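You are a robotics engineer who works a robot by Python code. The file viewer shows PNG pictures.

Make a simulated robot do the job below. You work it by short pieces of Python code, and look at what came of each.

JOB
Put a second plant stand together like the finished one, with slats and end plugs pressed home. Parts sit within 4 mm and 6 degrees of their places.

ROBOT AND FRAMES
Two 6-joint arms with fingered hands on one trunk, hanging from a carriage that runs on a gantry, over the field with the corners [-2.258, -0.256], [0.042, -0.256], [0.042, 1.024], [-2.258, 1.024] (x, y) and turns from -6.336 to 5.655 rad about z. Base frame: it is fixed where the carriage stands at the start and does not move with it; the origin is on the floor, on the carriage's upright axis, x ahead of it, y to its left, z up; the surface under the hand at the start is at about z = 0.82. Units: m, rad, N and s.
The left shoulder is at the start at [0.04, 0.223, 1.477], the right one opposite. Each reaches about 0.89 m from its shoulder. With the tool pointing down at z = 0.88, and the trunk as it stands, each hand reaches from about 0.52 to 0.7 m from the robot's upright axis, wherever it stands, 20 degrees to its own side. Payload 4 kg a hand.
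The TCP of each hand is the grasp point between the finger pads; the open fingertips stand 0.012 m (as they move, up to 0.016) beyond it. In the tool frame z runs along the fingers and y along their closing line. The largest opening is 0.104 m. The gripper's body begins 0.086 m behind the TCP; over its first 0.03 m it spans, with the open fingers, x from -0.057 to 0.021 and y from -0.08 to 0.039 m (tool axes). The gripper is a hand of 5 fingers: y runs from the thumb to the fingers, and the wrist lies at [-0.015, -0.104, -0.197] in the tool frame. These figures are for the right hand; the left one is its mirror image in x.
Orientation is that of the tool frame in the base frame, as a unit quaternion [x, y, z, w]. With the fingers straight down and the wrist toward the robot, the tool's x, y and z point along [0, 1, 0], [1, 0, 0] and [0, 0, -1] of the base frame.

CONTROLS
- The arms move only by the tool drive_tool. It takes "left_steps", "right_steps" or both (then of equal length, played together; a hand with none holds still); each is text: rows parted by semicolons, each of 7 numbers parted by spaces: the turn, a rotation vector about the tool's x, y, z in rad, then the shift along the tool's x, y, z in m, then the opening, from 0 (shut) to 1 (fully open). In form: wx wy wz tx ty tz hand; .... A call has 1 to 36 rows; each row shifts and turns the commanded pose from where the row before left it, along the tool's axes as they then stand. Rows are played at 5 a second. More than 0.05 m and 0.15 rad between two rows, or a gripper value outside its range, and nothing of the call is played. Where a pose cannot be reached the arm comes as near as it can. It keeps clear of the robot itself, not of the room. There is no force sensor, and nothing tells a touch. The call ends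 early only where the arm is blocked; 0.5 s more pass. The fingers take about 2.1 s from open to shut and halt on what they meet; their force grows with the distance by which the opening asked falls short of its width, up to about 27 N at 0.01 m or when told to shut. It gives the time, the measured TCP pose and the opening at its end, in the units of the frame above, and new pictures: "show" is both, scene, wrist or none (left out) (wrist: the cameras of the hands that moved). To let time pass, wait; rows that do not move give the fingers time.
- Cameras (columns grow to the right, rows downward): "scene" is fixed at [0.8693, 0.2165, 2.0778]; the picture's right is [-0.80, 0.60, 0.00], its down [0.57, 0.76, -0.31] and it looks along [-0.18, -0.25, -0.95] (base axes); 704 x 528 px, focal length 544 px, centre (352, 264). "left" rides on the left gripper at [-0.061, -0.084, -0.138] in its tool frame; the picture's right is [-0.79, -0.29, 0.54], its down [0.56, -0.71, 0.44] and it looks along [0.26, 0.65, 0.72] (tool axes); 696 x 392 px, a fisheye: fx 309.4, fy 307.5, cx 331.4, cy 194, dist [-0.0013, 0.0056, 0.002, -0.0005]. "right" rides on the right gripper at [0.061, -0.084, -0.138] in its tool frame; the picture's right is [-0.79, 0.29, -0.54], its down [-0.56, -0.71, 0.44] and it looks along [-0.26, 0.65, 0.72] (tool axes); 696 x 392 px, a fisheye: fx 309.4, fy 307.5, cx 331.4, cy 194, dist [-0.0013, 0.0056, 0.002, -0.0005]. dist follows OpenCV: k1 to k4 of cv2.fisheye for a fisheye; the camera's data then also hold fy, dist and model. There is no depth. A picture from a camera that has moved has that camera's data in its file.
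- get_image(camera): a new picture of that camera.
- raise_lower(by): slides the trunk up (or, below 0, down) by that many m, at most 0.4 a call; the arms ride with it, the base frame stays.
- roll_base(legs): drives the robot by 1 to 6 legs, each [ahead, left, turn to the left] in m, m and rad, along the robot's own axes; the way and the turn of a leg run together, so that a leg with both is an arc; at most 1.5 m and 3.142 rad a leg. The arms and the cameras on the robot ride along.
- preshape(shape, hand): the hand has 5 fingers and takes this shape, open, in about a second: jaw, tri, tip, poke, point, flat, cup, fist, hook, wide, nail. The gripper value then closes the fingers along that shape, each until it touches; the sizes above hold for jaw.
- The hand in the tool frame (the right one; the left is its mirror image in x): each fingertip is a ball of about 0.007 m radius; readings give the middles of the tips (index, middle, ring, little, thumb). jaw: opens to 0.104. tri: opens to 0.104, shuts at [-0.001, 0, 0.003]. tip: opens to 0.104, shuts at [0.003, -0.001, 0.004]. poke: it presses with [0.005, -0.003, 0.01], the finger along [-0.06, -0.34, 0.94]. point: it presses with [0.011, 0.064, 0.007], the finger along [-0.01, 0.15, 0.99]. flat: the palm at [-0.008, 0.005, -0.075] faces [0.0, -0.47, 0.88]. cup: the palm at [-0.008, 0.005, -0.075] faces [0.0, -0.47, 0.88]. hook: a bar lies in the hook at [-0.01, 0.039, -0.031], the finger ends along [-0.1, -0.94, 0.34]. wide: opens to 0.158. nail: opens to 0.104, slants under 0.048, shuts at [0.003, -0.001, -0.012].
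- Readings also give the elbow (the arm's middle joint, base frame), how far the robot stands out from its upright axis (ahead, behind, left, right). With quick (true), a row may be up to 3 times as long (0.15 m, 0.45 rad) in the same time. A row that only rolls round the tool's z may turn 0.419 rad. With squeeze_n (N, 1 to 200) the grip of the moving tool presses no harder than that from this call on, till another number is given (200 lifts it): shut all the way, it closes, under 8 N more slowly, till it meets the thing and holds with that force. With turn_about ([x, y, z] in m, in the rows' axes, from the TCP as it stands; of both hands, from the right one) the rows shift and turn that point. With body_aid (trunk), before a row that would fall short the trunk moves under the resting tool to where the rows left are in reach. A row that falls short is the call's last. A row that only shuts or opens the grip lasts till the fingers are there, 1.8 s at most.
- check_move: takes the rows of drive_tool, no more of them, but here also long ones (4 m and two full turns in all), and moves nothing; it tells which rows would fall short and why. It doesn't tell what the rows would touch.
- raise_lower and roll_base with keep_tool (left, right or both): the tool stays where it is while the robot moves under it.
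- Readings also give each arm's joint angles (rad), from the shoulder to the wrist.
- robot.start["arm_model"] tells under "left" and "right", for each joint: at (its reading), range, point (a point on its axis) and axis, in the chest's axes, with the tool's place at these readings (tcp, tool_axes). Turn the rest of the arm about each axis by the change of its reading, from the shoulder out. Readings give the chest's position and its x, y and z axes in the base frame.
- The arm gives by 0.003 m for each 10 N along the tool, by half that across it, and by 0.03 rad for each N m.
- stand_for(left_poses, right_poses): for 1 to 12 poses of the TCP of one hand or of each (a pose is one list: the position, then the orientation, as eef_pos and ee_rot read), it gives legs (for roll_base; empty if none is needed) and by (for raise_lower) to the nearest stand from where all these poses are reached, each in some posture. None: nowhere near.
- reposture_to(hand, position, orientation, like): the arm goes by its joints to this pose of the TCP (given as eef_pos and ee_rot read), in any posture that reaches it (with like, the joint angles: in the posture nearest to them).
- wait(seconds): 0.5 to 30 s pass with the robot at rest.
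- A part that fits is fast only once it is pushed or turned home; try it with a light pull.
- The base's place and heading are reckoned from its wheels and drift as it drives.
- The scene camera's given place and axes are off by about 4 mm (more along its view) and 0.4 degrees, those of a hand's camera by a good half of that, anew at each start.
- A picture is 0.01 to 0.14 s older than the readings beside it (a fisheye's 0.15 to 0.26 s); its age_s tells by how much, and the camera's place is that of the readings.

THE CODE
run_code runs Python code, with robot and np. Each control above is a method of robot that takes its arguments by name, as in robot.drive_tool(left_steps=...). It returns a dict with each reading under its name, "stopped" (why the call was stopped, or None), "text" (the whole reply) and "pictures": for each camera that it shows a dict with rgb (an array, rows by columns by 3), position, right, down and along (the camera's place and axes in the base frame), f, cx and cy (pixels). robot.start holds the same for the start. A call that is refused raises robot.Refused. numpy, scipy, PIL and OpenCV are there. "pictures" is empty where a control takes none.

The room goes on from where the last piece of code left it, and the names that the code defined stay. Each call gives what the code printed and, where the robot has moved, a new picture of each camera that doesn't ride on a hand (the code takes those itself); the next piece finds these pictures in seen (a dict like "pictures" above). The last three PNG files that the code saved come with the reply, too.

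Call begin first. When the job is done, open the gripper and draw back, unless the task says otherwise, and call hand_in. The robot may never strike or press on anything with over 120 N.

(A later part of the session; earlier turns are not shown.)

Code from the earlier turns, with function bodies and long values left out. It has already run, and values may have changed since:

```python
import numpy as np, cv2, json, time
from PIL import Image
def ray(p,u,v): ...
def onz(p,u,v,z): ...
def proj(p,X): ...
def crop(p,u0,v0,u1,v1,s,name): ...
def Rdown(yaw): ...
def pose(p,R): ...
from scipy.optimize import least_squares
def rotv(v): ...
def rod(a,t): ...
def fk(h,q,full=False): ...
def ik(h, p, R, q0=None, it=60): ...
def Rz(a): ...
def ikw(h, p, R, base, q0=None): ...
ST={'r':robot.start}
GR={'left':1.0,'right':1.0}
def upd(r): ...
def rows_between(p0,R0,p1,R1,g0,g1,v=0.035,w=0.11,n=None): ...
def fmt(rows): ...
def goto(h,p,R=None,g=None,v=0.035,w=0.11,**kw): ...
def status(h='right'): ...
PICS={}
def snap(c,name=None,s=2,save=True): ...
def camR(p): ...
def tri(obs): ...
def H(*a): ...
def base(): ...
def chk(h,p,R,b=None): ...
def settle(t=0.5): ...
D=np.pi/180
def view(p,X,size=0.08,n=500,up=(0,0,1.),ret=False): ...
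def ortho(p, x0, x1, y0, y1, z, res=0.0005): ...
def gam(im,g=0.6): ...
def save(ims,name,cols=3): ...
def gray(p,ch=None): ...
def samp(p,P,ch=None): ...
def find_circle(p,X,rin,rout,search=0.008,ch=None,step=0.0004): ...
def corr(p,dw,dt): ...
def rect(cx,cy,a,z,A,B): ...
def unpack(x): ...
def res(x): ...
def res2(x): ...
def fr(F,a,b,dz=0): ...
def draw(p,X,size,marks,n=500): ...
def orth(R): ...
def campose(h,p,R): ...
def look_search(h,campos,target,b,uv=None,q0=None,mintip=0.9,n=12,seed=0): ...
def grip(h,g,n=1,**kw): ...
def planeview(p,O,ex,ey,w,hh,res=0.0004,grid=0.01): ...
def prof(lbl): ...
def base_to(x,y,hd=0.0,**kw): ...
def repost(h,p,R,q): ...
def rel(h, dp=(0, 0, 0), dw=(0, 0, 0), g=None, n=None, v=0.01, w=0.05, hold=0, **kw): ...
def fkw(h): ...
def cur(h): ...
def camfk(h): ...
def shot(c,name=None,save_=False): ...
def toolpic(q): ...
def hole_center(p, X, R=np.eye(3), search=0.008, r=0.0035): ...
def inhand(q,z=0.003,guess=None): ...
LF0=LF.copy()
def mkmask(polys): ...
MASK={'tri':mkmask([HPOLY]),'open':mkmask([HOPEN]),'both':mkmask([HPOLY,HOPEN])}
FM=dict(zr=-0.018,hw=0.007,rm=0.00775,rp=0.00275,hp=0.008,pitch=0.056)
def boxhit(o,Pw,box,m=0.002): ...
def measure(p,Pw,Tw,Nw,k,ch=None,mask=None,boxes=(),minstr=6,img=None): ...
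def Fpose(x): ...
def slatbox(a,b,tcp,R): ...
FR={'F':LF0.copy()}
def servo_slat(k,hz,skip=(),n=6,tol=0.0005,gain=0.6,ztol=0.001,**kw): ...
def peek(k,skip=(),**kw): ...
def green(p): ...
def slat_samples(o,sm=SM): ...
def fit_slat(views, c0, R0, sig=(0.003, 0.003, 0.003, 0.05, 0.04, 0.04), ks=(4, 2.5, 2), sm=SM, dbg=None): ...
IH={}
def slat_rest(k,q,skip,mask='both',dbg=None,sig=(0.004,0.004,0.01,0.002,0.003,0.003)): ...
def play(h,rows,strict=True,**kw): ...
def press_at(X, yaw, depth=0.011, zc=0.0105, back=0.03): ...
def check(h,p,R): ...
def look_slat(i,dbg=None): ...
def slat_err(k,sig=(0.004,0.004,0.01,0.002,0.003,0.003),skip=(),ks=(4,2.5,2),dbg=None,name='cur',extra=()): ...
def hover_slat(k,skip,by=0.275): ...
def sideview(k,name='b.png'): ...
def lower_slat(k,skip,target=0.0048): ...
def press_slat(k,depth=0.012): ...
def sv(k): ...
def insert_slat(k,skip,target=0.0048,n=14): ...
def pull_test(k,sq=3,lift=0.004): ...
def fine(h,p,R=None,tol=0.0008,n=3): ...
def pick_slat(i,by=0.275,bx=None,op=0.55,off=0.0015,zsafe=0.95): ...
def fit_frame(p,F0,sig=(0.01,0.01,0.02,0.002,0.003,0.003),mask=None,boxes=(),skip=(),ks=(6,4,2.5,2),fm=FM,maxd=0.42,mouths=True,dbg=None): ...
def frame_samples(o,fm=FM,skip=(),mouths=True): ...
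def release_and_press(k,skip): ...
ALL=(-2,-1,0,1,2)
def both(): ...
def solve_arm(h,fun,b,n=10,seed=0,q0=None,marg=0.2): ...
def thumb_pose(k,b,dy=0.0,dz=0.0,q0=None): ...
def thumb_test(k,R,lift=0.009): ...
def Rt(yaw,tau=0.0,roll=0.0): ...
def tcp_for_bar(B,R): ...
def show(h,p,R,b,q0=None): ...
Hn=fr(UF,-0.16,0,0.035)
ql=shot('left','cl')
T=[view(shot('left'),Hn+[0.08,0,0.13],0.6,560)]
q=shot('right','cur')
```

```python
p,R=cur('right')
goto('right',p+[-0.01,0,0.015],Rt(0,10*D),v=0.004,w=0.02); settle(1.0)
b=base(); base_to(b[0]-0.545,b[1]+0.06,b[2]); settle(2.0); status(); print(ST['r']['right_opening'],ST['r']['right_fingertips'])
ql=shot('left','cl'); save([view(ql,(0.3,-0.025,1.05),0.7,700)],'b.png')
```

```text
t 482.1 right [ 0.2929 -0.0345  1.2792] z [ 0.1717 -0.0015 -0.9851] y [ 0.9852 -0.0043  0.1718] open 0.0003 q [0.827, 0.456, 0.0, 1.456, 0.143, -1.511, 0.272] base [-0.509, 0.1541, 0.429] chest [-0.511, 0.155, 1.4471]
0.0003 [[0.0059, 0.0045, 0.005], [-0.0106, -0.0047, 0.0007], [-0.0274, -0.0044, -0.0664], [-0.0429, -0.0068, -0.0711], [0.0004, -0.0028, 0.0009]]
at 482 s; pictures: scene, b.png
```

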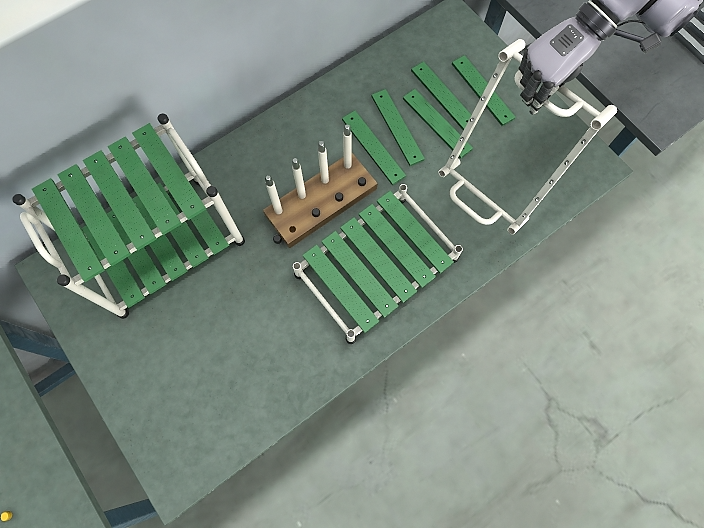

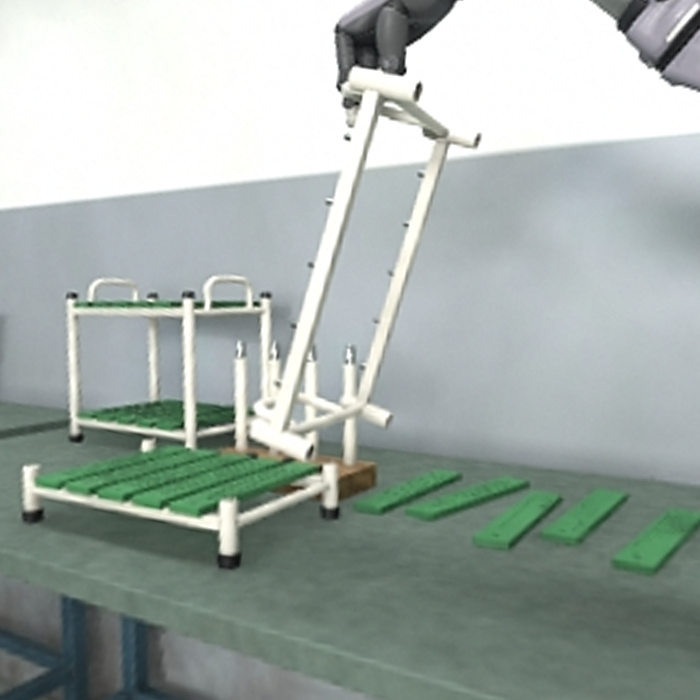

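```python
sc=shot('scene','sc'); 
def fit_rigid(obs,c0,R0):
    def f(x):
        R=rotv(x[3:])@R0; return np.concatenate([proj(p,c0+x[:3]+R@np.array(X))-uv for p,X,uv in obs])
    s=least_squares(f,np.zeros(6),x_scale=0.01); return c0+s.x[:3],rotv(s.x[3:])@R0,np.round(s.fun,1)
im,Pg=view(ql,(0.3,-0.025,1.05),0.7,700,ret=True)
L=lambda u,v: proj(ql,Pg[v,u])
obs=[(sc,(0.16,-0.1,0),(443.5,174)),(sc,(0.16,0.1,0),(511.5,231.5)),(sc,(-0.16,-0.1,0),(503,57.5)),(sc,(-0.16,0.1,0),(597,125.5)),
 (ql,(-0.16,0.1,-0.058),L(418,92)),(ql,(-0.16,-0.1,-0.058),L(478,140)),(ql,(0.16,0.1,-0.058),L(310,453)),(ql,(0.16,-0.1,-0.058),L(387,419))]
c,R,r=fit_rigid(obs,np.array([0.29,-0.03,1.12]),rod(np.array([0,1.,0]),73*D)); print(c,r); print(R)
for n,X in dict(bar=(-0.16,0,0.035),legL=(0.16,0.1,-0.058),legR=(0.16,-0.1,-0.058),farbarL=(0.16,0.04,0.041),farbarR=(0.16,-0.04,0.041)).items(): print(n,c+R@X)
print(np.arctan2(-R[0,1],R[1,1]))
```

```text
[ 0.3045 -0.0275  1.1321] [-1.2 -0.1  0.5 -0.4  0.9 -0.9  0.2 -0.8  0.2 -0.8 -0.7 -1.4 -0.7 -0.1 -1.4  0.3]
[[ 0.2929 -0.1637  0.942 ]
 [ 0.06    0.9864  0.1527]
 [-0.9543  0.0118  0.2988]]
bar [ 0.2906 -0.0317  1.2952]
legL [0.2803 0.0719 0.9632]
legR [ 0.3131 -0.1254  0.9609]
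farbarL [0.3834 0.0279 0.9921]
farbarR [ 0.3965 -0.0511  0.9912]
0.16443859834962307
at 482 s; pictures: none, as the robot has not moved
```

```python
p,R=cur('right'); R2=Rz(-0.164)@R
goto('right',p+[-0.012,0.006,-0.03],R2,v=0.004,w=0.02); settle(1.0)
rel('right',(0,0,-0.09),v=0.008); rel('right',(0,0,-0.0145),v=0.002); settle()
T=[view(shot('left'),(0.2,-0.025,1.0),0.6,560)]; status()
def arc(f): return np.array([-0.3295*np.cos(f)+0.093*np.sin(f),0,0.3295*np.sin(f)+0.093*np.cos(f)])
def follow(h,dps,g=None):
    p,R=cur(h); g=GR[h] if g is None else g
    return play(h,[[0,0,0]+list(R.T@np.array(d))+[g] for d in dps])
fs=np.linspace(72.6*D,40*D,30); dps=[arc(b_)-arc(a_) for a_,b_ in zip(fs[:-1],fs[1:])]
p,R=cur('right'); print(robot.check_move(right_steps=fmt([[0,0,0]+list(R.T@(arc(f2*D)-arc(f1*D)))+[0] for f1,f2 in zip((72.6,60,45,30,15),(60,45,30,15,0))]))['text'].split('\n')[0])
follow('right',dps); settle(); T.append(view(shot('left'),(0.2,-0.025,1.0),0.6,560)); status(); save(T,'b.png')
```

```text
t 490.7 right [ 0.2811 -0.0277  1.1454] z [ 0.1701 -0.0305 -0.985 ] y [ 0.971  -0.1655  0.1728] open 0.0003 q [0.593, 0.361, 0.0, 1.398, -0.07, -1.279, 0.501] base [-0.509, 0.1541, 0.429] chest [-0.5107, 0.155, 1.4471]
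every row is in reach
t 497.5 right [ 0.0977 -0.0288  1.0859] z [ 0.1703 -0.0304 -0.9849] y [ 0.9707 -0.1668  0.1729] open 0.0003 q [0.007, 0.342, 0.0, 2.047, -0.162, -1.398, 0.689] base [-0.509, 0.1541, 0.429] chest [-0.5107, 0.1549, 1.4471]
at 497 s; pictures: scene, b.png
```

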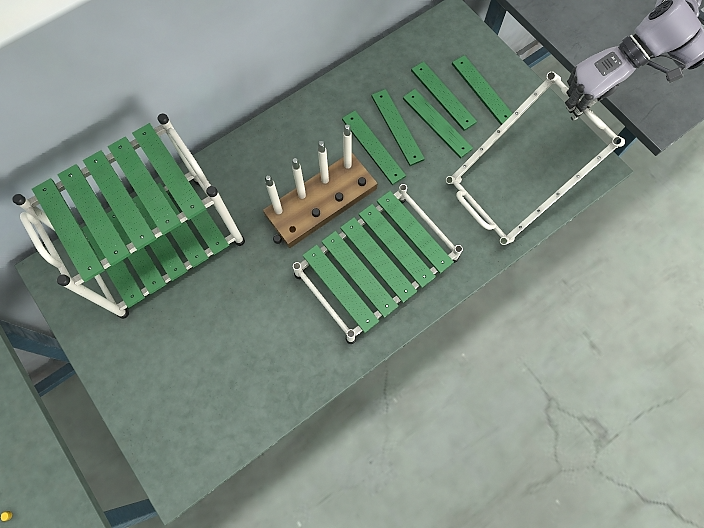

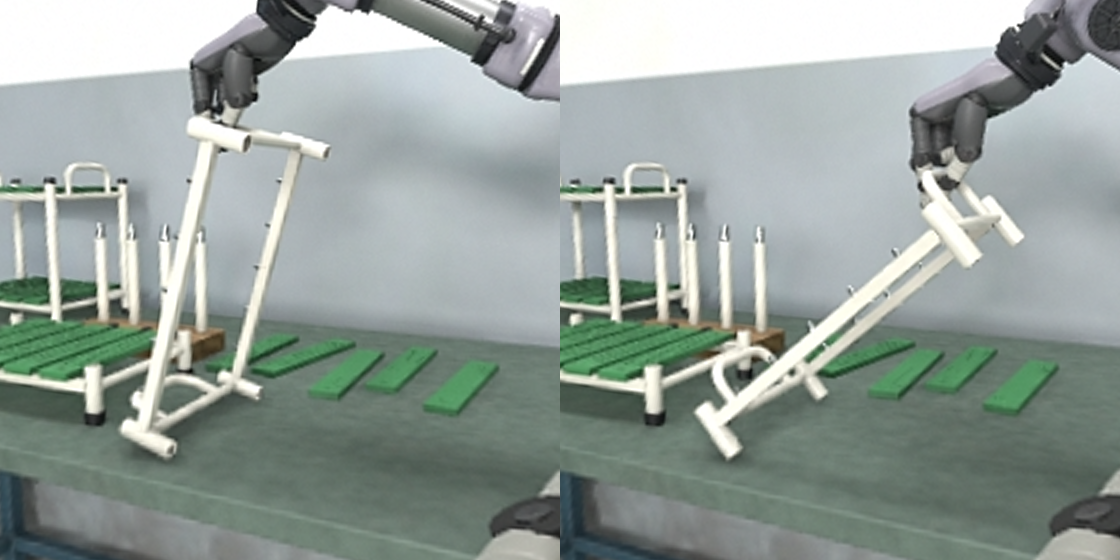

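```python
fs=np.r_[np.linspace(40*D,4*D,24),np.linspace(3.3*D,0.4*D,6)]; dps=[arc(b_)-arc(a_) for a_,b_ in zip(fs[:-1],fs[1:])]
follow('right',dps); settle(); status(); T=[view(shot('left'),(0.15,-0.025,0.92),0.55,560)]
grip('right',0.38); settle(); p,R=cur('right'); rel('right',-0.06*R[:,2],v=0.012); rel('right',(0.05,0,0.06)); settle()
T.append(view(shot('left'),(0.15,-0.025,0.92),0.55,560)); save(T,'b.png')
q=shot('right','cur',True)
```

```text
t 504.0 right [-0.0388 -0.0289  0.8975] z [ 0.1687 -0.0322 -0.9851] y [ 0.9712 -0.1652  0.1718] open 0.0003 q [-0.428, 0.086, 0.0, 1.817, -0.567, -0.785, 0.942] base [-0.509, 0.1541, 0.429] chest [-0.5106, 0.1549, 1.4471]
at 511 s; pictures: scene, b.png, cur.png
```

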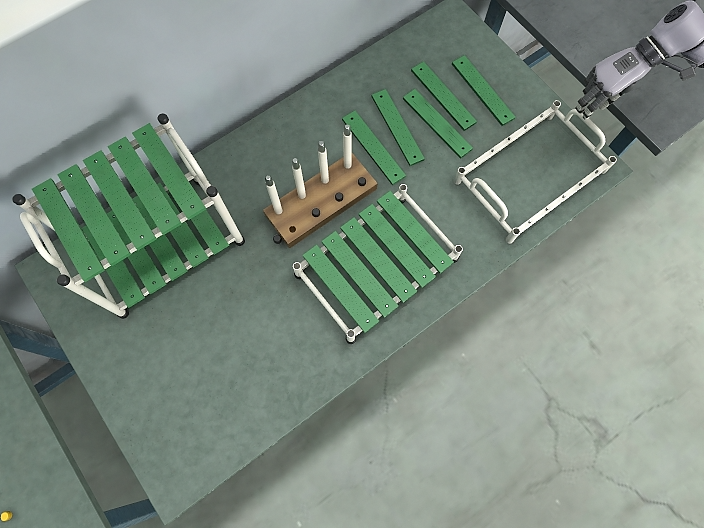

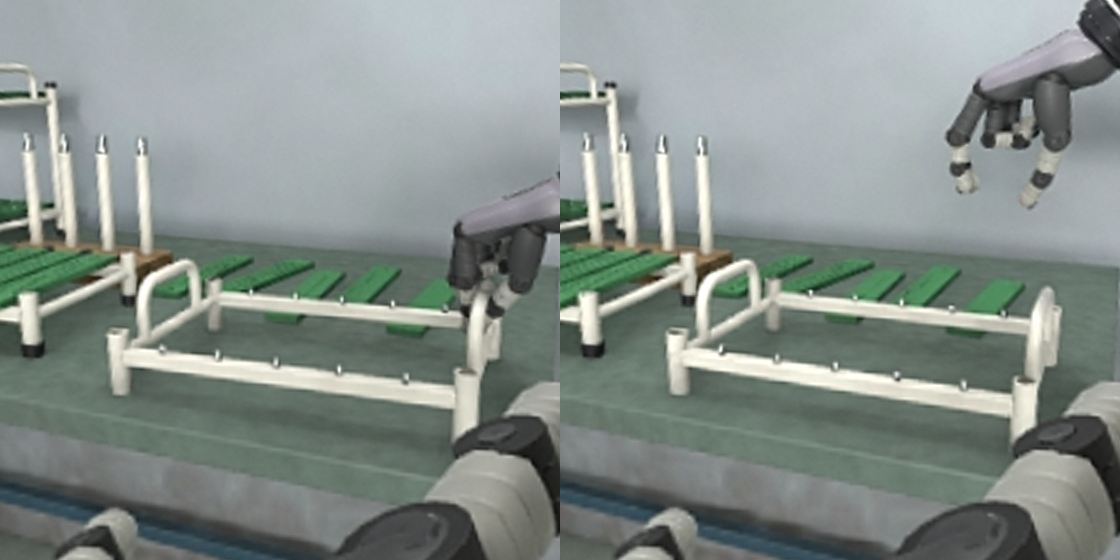

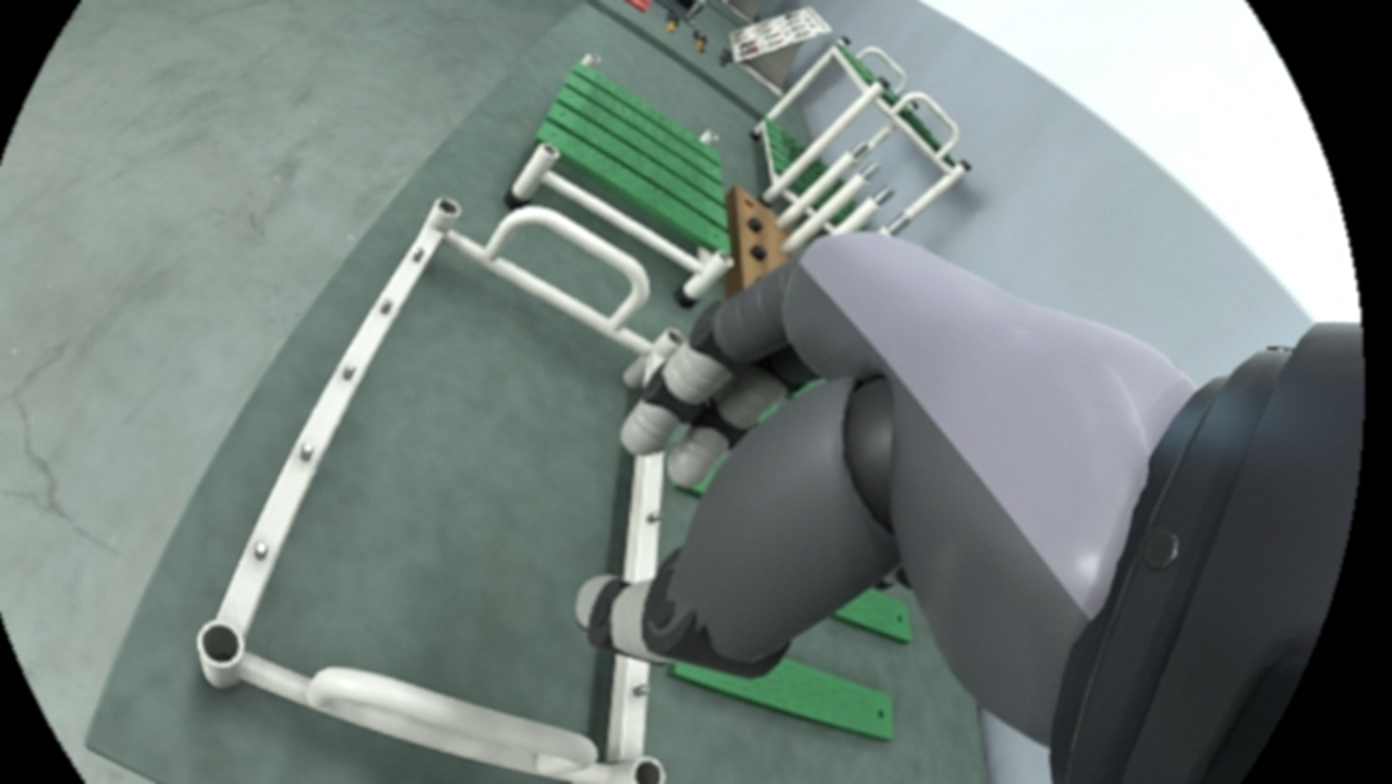

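```python
sc=shot('scene','sc')
pts=[find_circle(sc,onz(sc,u,v,0.879),0.0055,0.0085,0.008)[0] for u,v in ((557,103),(613,159),(515,231),(461,172))]; print(pts)
cU=np.mean(pts,0); d=(pts[2]+pts[3]-pts[0]-pts[1]); UFP=np.array([cU[0],cU[1],np.arctan2(d[1],d[0]),0.879]); print(UFP)
b=base(); Rb=Rz(b[2]); goto('right',np.array([b[0],b[1],1.13])+Rb@[0.52,-0.28,0],Rdown(b[2]))
base_to(b[0],b[1],0.0); base_to(0.04,0.03,0.0); settle(); status(); status('left')
goto('right',(0.63,-0.33,1.10),Rdown(0),g=0.4); settle(); q=shot('right','po1',True); ql=shot('left','pol1',True)
```

```text
[array([-0.0425, -0.1258,  0.879 ]), array([-0.0424,  0.0743,  0.879 ]), array([0.2773, 0.0749, 0.879 ]), array([ 0.2775, -0.1254,  0.879 ])]
[ 0.1175 -0.0255  0.0014  0.879 ]
t 518.5 right [ 0.5334 -0.2644  1.1306] z [-0.0003 -0.0018 -1.    ] y [ 0.9998 -0.0222 -0.0002] open 0.0396 q [0.314, 0.042, 0.0, 2.044, 0.038, -1.712, 0.019] base [0.0195, 0.0276, -0.018] chest [0.0196, 0.0272, 1.4474]
t 518.5 left [0.568  0.108  1.0063] z [-0.3953 -0.9186  0.0016] y [ 0.7858 -0.339  -0.5173] open 0.1035 q [0.513, 0.129, 0.0, 0.962, 1.377, -1.435, 0.398] base [0.0195, 0.0276, -0.018] chest [0.0196, 0.0272, 1.4474]
at 521 s; pictures: scene, po1.png, pol1.png
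```

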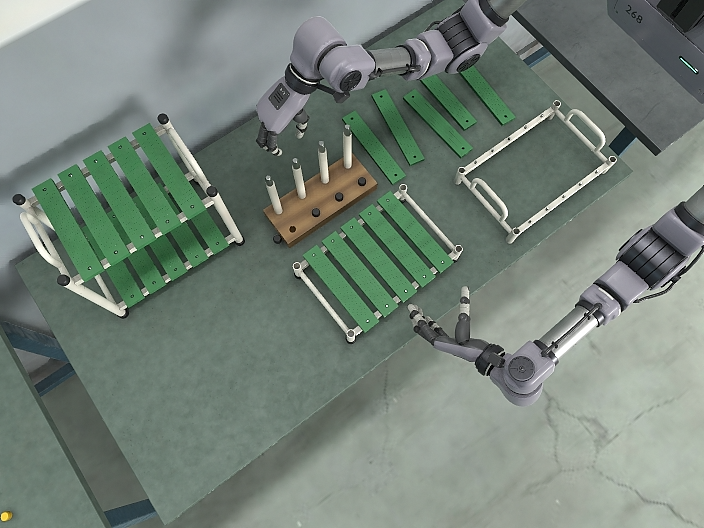

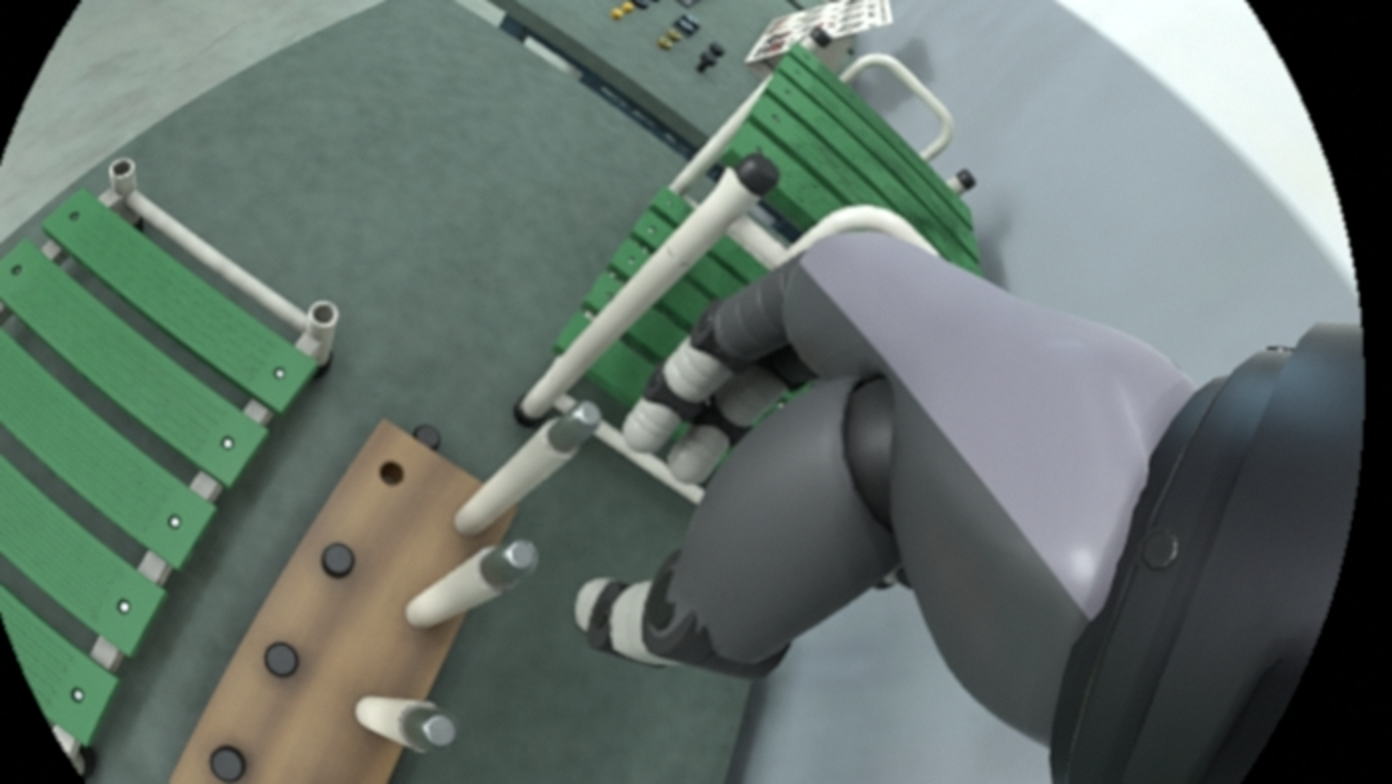

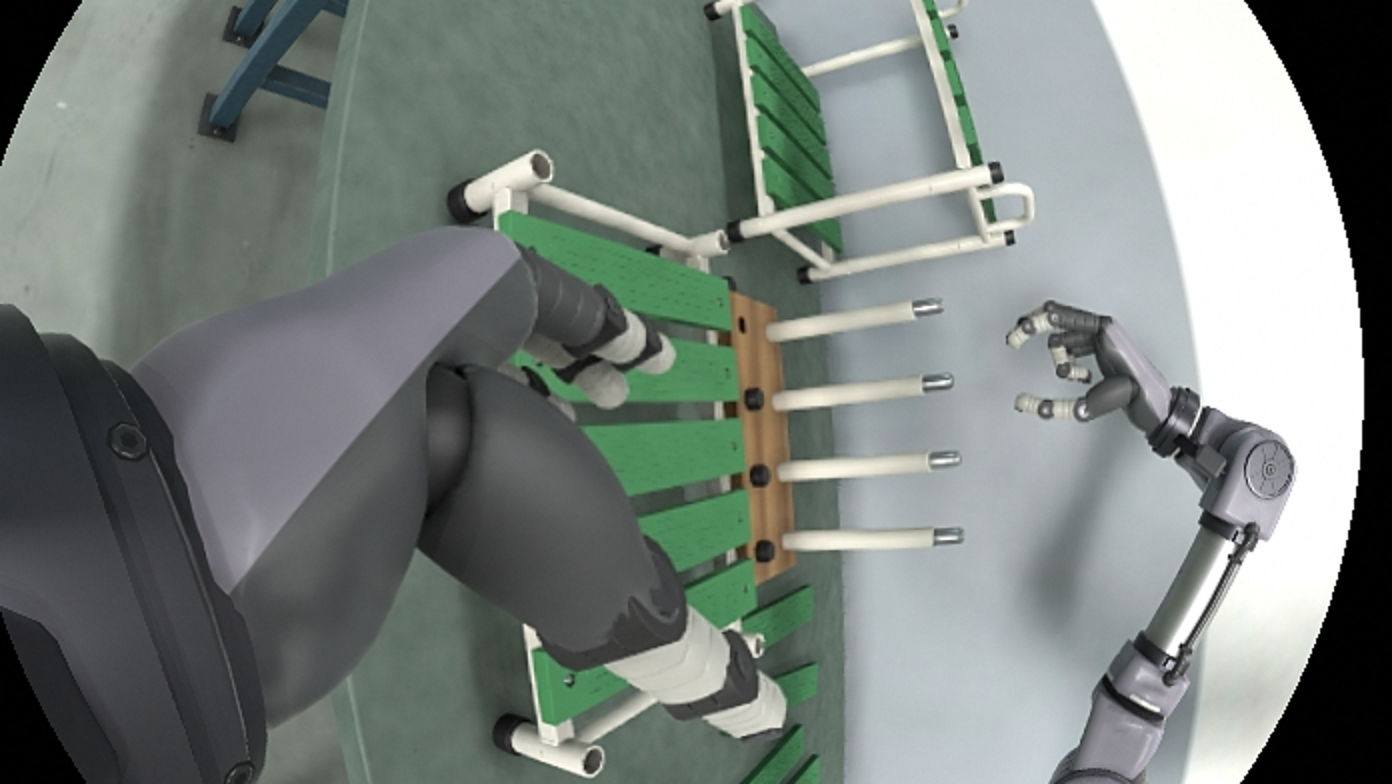

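```python
PM=dict(r=0.0095,L=0.152,rs=0.0072,ls=0.028)
def post_samples(o,c,ax,pm=PM,srange=(0.01,0.14),top=True):
    Pp=[];Tt=[];Nn=[];Kk=[]
    def add(p,t,n,k): Pp.append(p);Tt.append(t);Nn.append(n);Kk.append(k)
    d=o-c; d=d-ax*(d@ax); Ld=np.linalg.norm(d); d/=Ld; e=np.cross(ax,d); r=pm['r']
    for s in np.linspace(srange[0],srange[1],22):
        for sg in (-1,1):
            n=sg*e*np.sqrt(1-(r/Ld)**2)+d*r/Ld; add(c+ax*s+r*n,ax,-n,0)
    for th in np.linspace(-1.2,1.2,13):
        n=np.cos(th)*d+np.sin(th)*e; add(c+r*n,np.cross(ax,n),ax,1)
        if top: add(c+ax*pm['L']+pm['rs']*n,np.cross(ax,n),n,2)
    return np.array(Pp),np.array(Tt),np.array(Nn),np.array(Kk)
def fit_post(views,c0,ax0=(0,0,1.),sig=(0.01,0.01,0.0005,0.03,0.03),ks=(8,5,3,2),pm=PM,srange=(0.01,0.14),top=True,pin=None,dbg=None):
    ax0=np.array(ax0,float); u=np.cross([0,1.,0],ax0); u/=np.linalg.norm(u); v=np.cross(ax0,u); x=np.zeros(5)
    def pose_(x):
        a=ax0+x[3]*u+x[4]*v; return np.array(c0)+x[:3],a/np.linalg.norm(a)
    for k in ks:
        c,ax=pose_(x); dat=[]
        for p,mask in views:
            Pw,Tt,Nn,Kk=post_samples(p['position'],c,ax,pm,srange,top); m,n,ok,st=measure(p,Pw,Tt,Nn,k,mask=mask,minstr=8); dat.append((p,m,n,ok,Kk))
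        def resid(x):
            c,ax=pose_(x); return [((proj(p,post_samples(p['position'],c,ax,pm,srange,top)[0])-m)*n).sum(1) for p,m,n,ok,Kk in dat]
        def f(x):
            r=np.concatenate([rr[d[3]] for rr,d in zip(resid(x),dat)])/0.5; sc=max(1.0,k/2); ex=[]
            if pin is not None:
                c,ax=pose_(x); w=pin[0]-c; s=w@ax; ex=np.r_[(w-s*ax)/pin[1],(s-pin[2])/pin[3]]
            return np.r_[np.sign(r)*sc*np.sqrt(np.log1p((r/sc)**2)),x/np.array(sig),ex]
        s=least_squares(f,x,x_scale=0.001,max_nfev=15); x=s.x
    c,ax=pose_(x); info=[[(int((d[3]&(d[4]==j)).sum()),round(float(np.median(rr[d[3]&(d[4]==j)])),2)) if (d[3]&(d[4]==j)).any() else None for j in range(3)] for rr,d in zip(resid(x),dat)]
    if dbg is not None:
        p,m,n,ok,Kk=dat[0]
        for u_,o_,rr in zip(proj(p,post_samples(p['position'],c,ax,pm,srange,top)[0]),ok,resid(x)[0]):
            if o_: cv2.circle(dbg,(int(u_[0]*2),int(u_[1]*2)),1,(255,0,0) if abs(rr)<0.6 else (0,0,255),-1)
    return c,ax,info
big=lambda p: cv2.resize(p['rgb'],None,fx=2,fy=2,interpolation=cv2.INTER_CUBIC)
def frame_now(q,**kw):
    F=FR['F']; boxes=[(fr(F,j*0.056,0,-0.013),Rz(F[2]),(0.021,0.116,0.0055)) for j in ALL]
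    kw.setdefault('maxd',0.5); kw.setdefault('mask',MASK['both']); boxes+=list(kw.pop('boxes',[]))
    return fit_frame(q,F,boxes=boxes,skip=ALL,**kw)
x,info=frame_now(q,ks=(8,5,3,2)); print(x[:4]-FR['F'],info); FR['F']=F=x[:4].copy(); print(F-LF0)
im=big(q); POST=[]
for px in (0.697,0.627,0.557):
    c,ax,info=fit_post([(q,MASK['both'])],(px,-0.313,0.852),dbg=im); print(c,ax,info); POST.append(c)
Image.fromarray(im).save('a.png')
```

```text
[0.0007 0.0004 0.0014 0.001 ] {'n': [22, 6, 0, 80, 22], 'med': [0.43, -0.03, None, -0.1, -0.11], 'mad': 0.11, 'sd': array([0.0002, 0.0002, 0.0013, 0.0005, 0.0021, 0.0025])}
[ 0.0011 -0.0005  0.0004  0.0025]
[ 0.6995 -0.3158  0.8522] [-0.0086 -0.001   1.    ] [[(44, 0.28), (13, -0.05), (13, -0.0)]]
[ 0.6288 -0.3158  0.8522] [-0.0069 -0.0001  1.    ] [[(44, 0.17), (13, -0.09), (12, -0.01)]]
[ 0.5576 -0.3159  0.852 ] [-0.0016  0.0107  0.9999] [[(44, -0.0), (13, -0.0), (13, -0.06)]]
at 521 s; pictures: a.png
```

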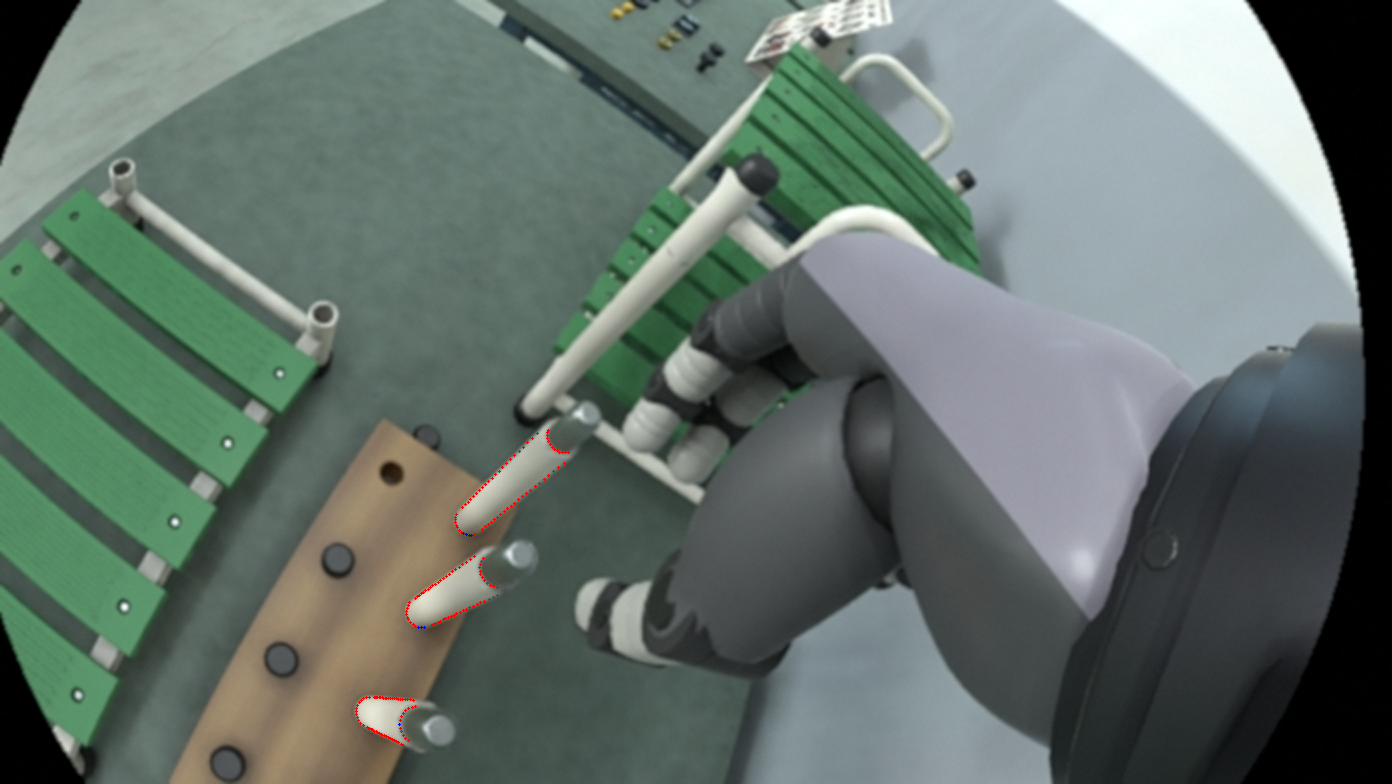

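```python
ZG=0.992
def post_inhand(q,g=None,dbg=None):
    t=toolpic(q); g=IH.get('post') if g is None else g
    c,ax,info=fit_post([(t,MASK['tri'])],g[0],g[1],sig=(0.01,0.01,0.01,0.06,0.06),srange=(0.005,0.10),top=False,pin=(np.array([-0.0015,0.0005,0.004]),0.0012,IH['s'],0.0008),ks=(8,4,2),dbg=dbg)
    IH['post']=(c,ax); return c,ax,info
def pick_post(P_):
    R=Rdown(0); p=np.array([P_[0],P_[1],ZG])-R@[-0.0015,0,0]
    goto('right',p+[0,0,0.07],R,g=0.4); settle(); fine('right',p+[0,0,0.06],R)
    rel('right',(0,0,ZG-cur('right')[0][2]),v=0.012); settle(); fine('right',p,R,tol=0.001)
    a=shot('right','pa'); z0=cur('right')[0][2]; IH['s']=z0-0.004-0.852; IH['post']=(np.array([-0.0015,0,z0-0.852]),np.array([0,0,-1.]))
    print(' before',*post_inhand(a))
    grip('right',0.0,squeeze_n=15); settle(); print(' open',ST['r']['right_opening'],np.array(ST['r']['right_fingertips'])[[0,1,4]].ravel())
    a=shot('right','pb'); print(' closed',*post_inhand(a))
    rel('right',(0,0,0.036),v=0.004); rel('right',(0,0,0.06),v=0.012); settle()
    q=shot('right','cur'); im=big(q); print(' lifted',*post_inhand(q,dbg=im),ST['r']['right_opening']); Image.fromarray(im).save('a.png')
pick_post(POST[0]+[-0.0012,0,0])
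ql=shot('left','cl'); save([view(ql,(0.68,-0.315,0.98),0.36,600),PICS['pb']['rgb']],'b.png')
```

```text
goto off by [-0.0012 -0.0018  0.0028] 0.006775441350397691
 before [-0.001  -0.0006  0.1397] [-0.0006 -0.0064 -1.    ] [[(41, 0.17), (13, -0.04), None]]
 open 0.009 [ 0.0065  0.011   0.0038 -0.01    0.0092  0.0052  0.0009 -0.0159  0.0027]
 closed [-0.0007 -0.0013  0.1396] [ 0.0003 -0.0004 -1.    ] [[(41, 0.21), (13, -0.04), None]]
 lifted [ 0.0002 -0.0029  0.1394] [-0.0061  0.0125 -0.9999] [[(41, 0.23), (13, -0.05), None]] 0.0084
at 537 s; pictures: scene, a.png, b.png
```

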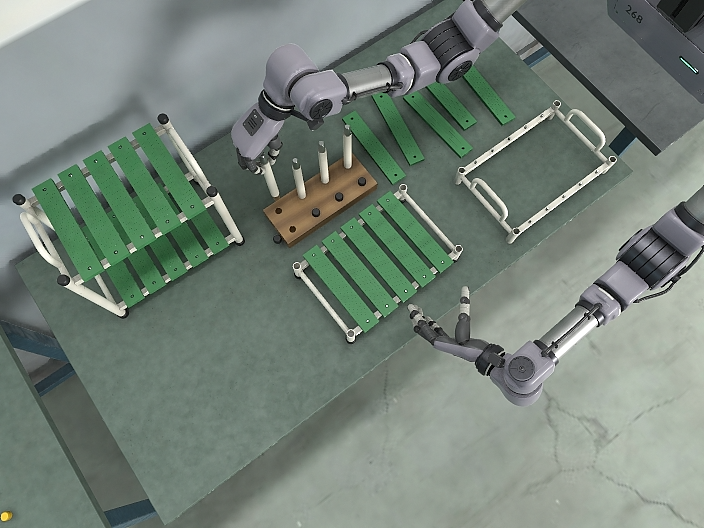

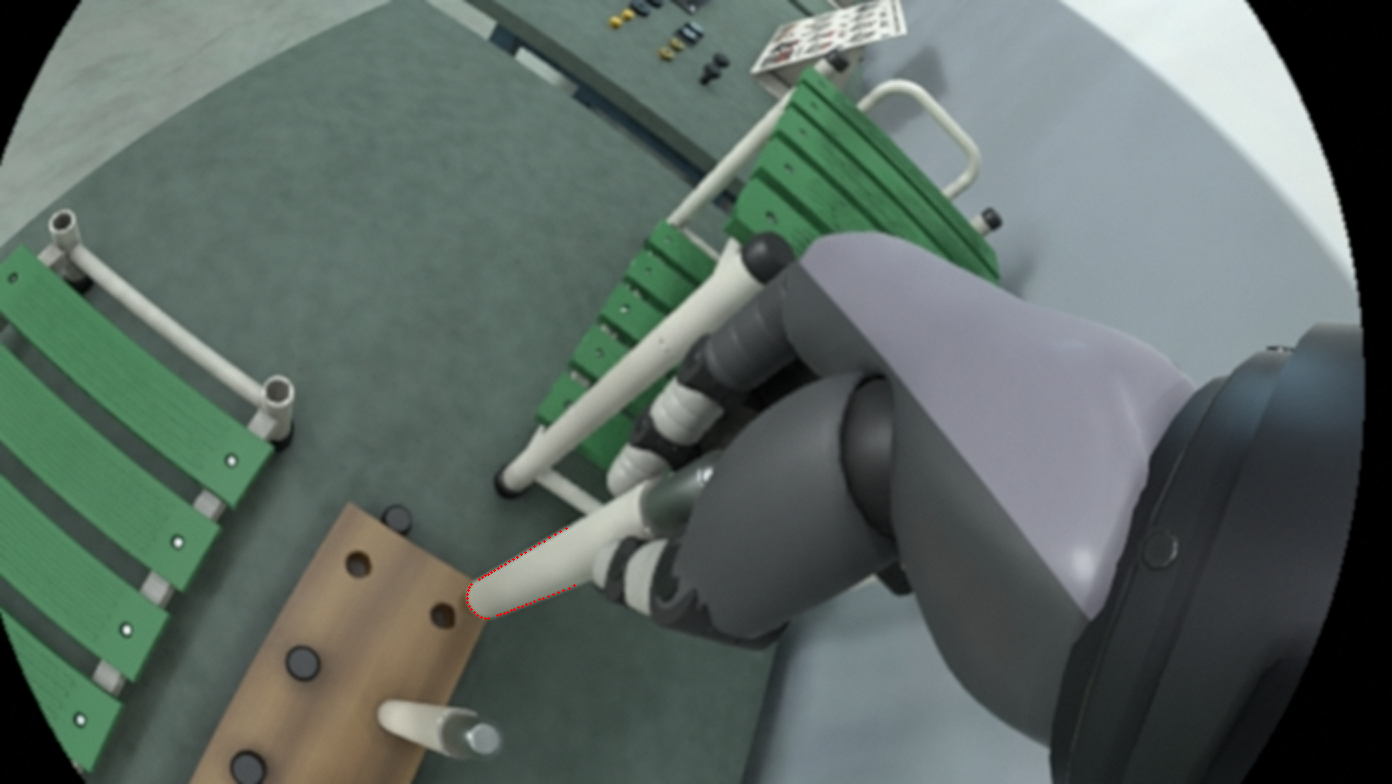

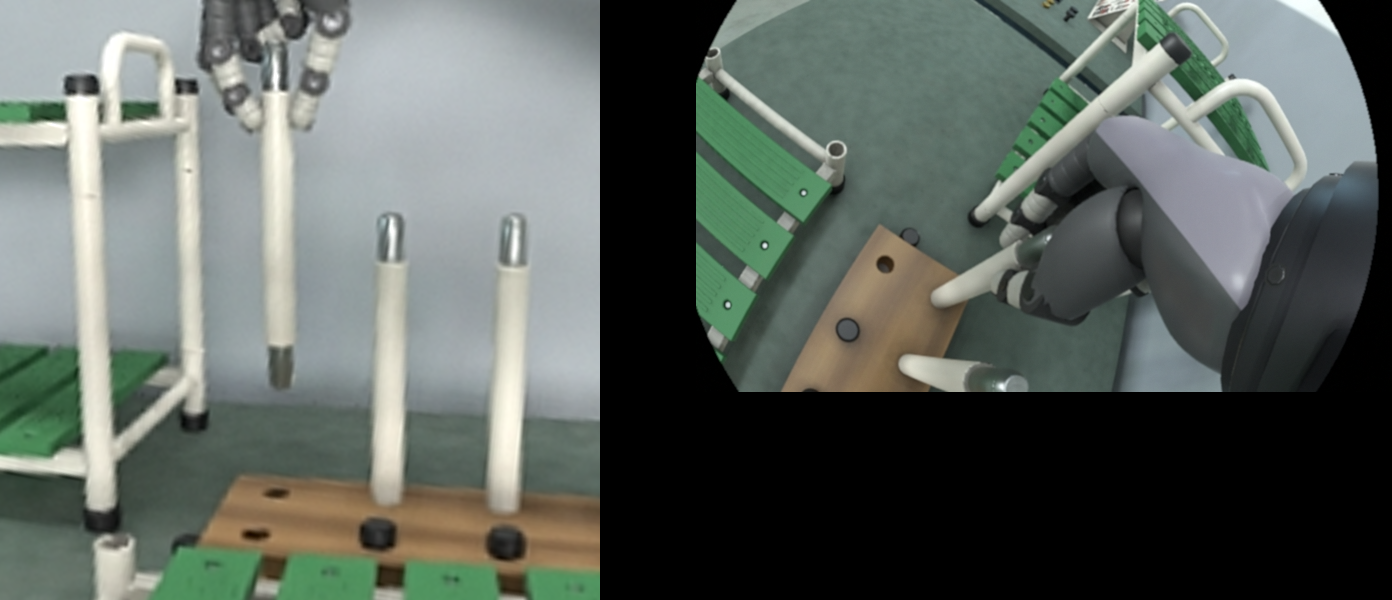

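```python
def post_err(S,dbg=None,refit=True,sig=(0.003,0.003,0.006,0.001,0.002,0.002),ks=(4,2.5,2)):
    q=shot('right','cur'); im=big(q); c,ax,info=post_inhand(q,dbg=im); cw=q['tcp']+q['R']@c; aw=q['R']@ax
    ex=np.cross([0,1.,0],aw); ex/=np.linalg.norm(ex); box=(cw+aw*0.07,np.stack([ex,np.cross(aw,ex),aw],1),(0.01,0.01,0.10))
    if refit:
        x,fi=frame_now(q,boxes=[box]+STANDING,sig=sig,ks=ks,mask=MASK['tri'],dbg='f.png' if dbg else None); cF,RF=Fpose(x); FR['F']=x[:4].copy()
    else: cF,RF=Fpose(np.r_[FR['F'],0,0]); fi={'n':None}
    tip=(cw-aw*0.027-cF)@RF-[S[0],S[1],0]; al=aw@RF
    print(' tip',np.round(tip*1000,1),'tilt',np.round(al[:2],3),'inhand',np.round(c*1000,1),info,fi['n'])
    if dbg: Image.fromarray(im).save(dbg)
    return tip,al
STANDING=[]
def servo_post(S,hz,n=5,tol=0.0009,**kw):
    for i in range(n):
        tip,al=post_err(S,**kw); Rf=Rz(FR['F'][2])
        if np.linalg.norm(tip[:2])<tol and abs(tip[2]-hz)<0.002 and np.linalg.norm(al[:2])<0.012: return True
        if i==n-1: return False
        w=Rf@np.cross(al,[0,0,1.])*(0.8 if np.linalg.norm(al[:2])>0.006 else 0); e=Rf@(tip-[0,0,hz]); g=np.where(np.abs(e)>0.002,0.95,0.6)
        rel('right',-e*g-np.cross(w,[0,0,-0.167]),w); settle()
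base_to(0.04,0.125); settle(); status()
S=(0.16,-0.1); F=FR['F']; X=fr(F,*S)
goto('right',X+[0,0,0.167+0.025],Rdown(0),v=0.02); settle()
post_err(S,sig=(0.01,0.01,0.02,0.002,0.003,0.003),ks=(8,5,3,2))
print(servo_post(S,0.005,dbg='a.png'))
ql=shot('left','cl'); save([view(ql,fr(FR['F'],*S)+[0,0,0.01],0.09,500),view(PICS['cur'],fr(FR['F'],*S)+[0,0,0.01],0.07,500)],'b.png')
```

```text
t 539.1 right [ 0.7251 -0.1986  1.0925] z [-0.0017 -0.0026 -1.    ] y [ 0.9997  0.0244 -0.0017] open 0.0084 q [0.707, 0.124, 0.0, 1.234, 0.141, -1.3, -0.066] base [0.0367, 0.1298, 0.006] chest [0.0398, 0.128, 1.448]
 tip [-2.6  3.1 25. ] tilt [ 0.016 -0.011] inhand [  0.5  -2.8 139.4] [[(41, 0.2), (13, -0.06), None]] [16, 6, 0, 49, 25]
 tip [-2.7  3.1 25.1] tilt [ 0.017 -0.011] inhand [  0.5  -2.8 139.4] [[(41, 0.21), (13, -0.05), None]] [16, 7, 0, 49, 25]
 tip [ 0.1 -2.4  5.2] tilt [ 0.006 -0.001] inhand [  0.3  -3.  139.4] [[(41, 0.23), (13, -0.04), None]] [16, 4, 0, 48, 25]
 tip [-0.4  0.6  5.5] tilt [ 0.008 -0.   ] inhand [  0.3  -3.  139.4] [[(41, 0.23), (13, -0.06), None]] [16, 5, 0, 48, 25]
True
at 543 s; pictures: scene, f.png, a.png, b.png
```

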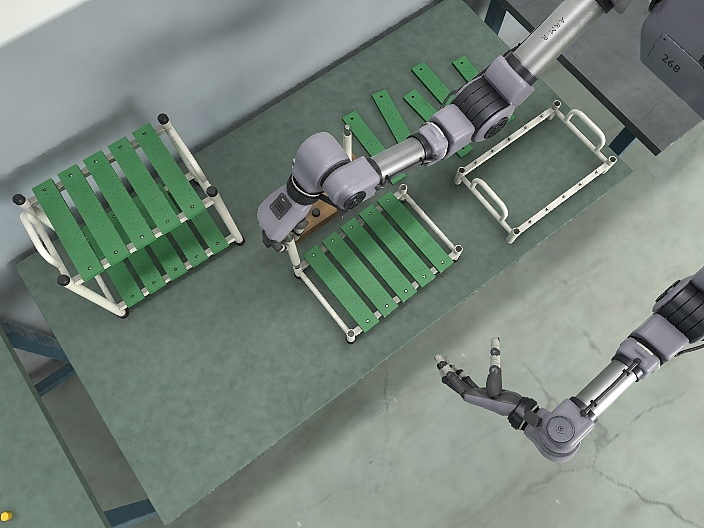

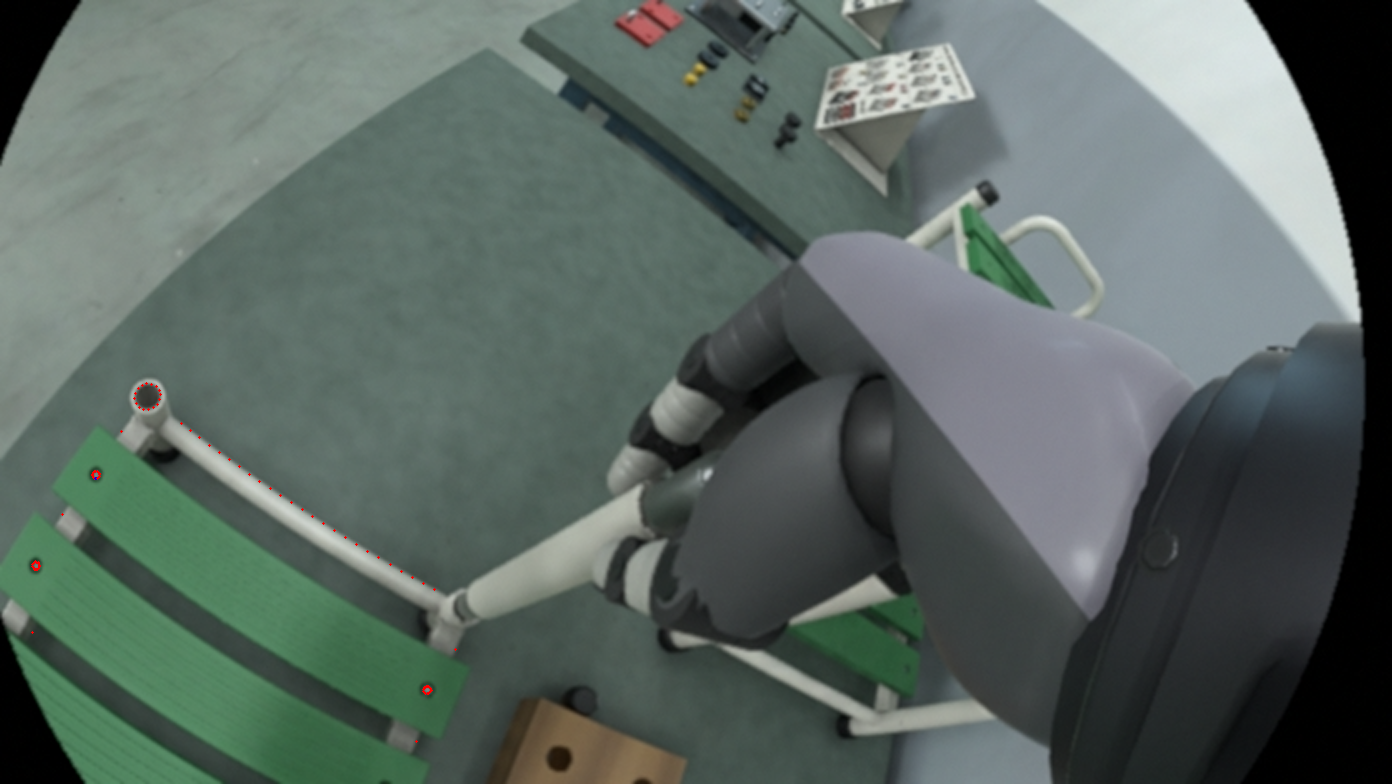

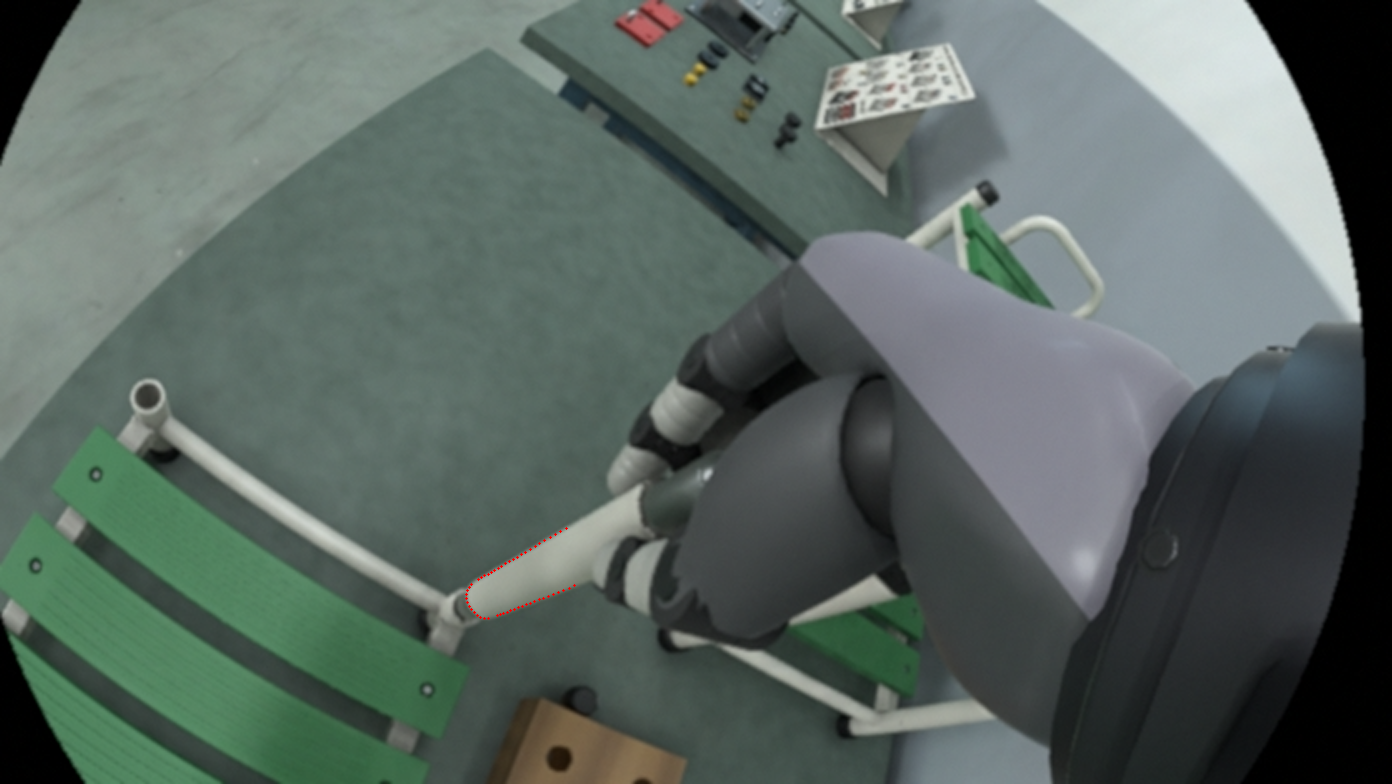

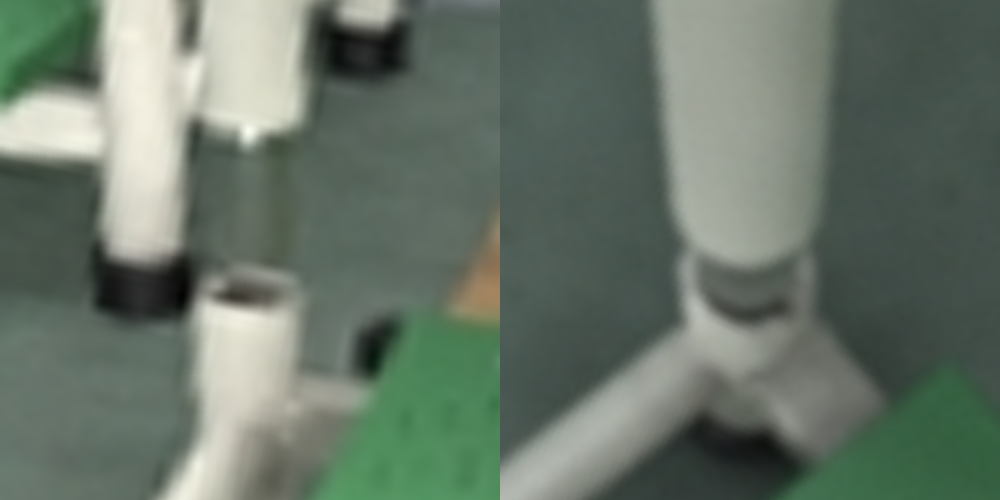

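```python
def insert_post(S,steps=(0.007,0.005,0.007,0.007)):
    tip,al=post_err(S,refit=False); zt=tip[2]; T=[]
    for d in list(steps)+[None]:
        if d is None: d=zt+0.027-0.0015
        z0=cur('right')[0][2]; rel('right',(0,0,-d),v=0.003); settle(); dz=z0-cur('right')[0][2]; zt-=d
        tip,al=post_err(S,refit=False); print('   moved',round(dz*1000,1),'of',round(d*1000,1))
        T.append(view(shot('left'),fr(FR['F'],*S)+[0,0,0.01],0.08,320))
        if tip[2]-zt>0.0035: print('held up'); save(T,'b.png',5); return False
    save(T,'b.png',5); return True
print(insert_post(S))
```

```text
tip [-0.4  0.6  5.4] tilt [ 0.009 -0.   ] inhand [  0.3  -3.  139.4] [[(41, 0.23), (13, -0.09), None]] None
 tip [2.5 2.6 1.5] tilt [ 0.001 -0.005] inhand [  1.1  -2.4 139.4] [[(41, 0.2), (13, -0.01), None]] None
   moved 3.9 of 7.0
 tip [ 2.3 -0.3 -4.4] tilt [-0.001  0.01 ] inhand [ -0.6  -2.2 139.4] [[(41, 0.23), (12, -0.1), None]] None
   moved 5.9 of 5.0
 tip [  1.7   0.6 -10.9] tilt [0.005 0.006] inhand [ -0.4  -3.  139.4] [[(41, 0.22), (13, -0.03), None]] None
   moved 6.5 of 7.0
 tip [  1.9  -0.7 -17.4] tilt [0.001 0.005] inhand [ -0.1  -2.4 139.4] [[(41, 0.24), (13, -0.09), None]] None
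   moved 6.5 of 7.0
 tip [ -3.6   4.3 -24. ] tilt [ 0.047 -0.025] inhand [  2.8  -7.6 139.9] [[(41, -0.07), (8, -0.01), None]] None
   moved 6.1 of 4.9
True
at 550 s; pictures: scene, b.png
```

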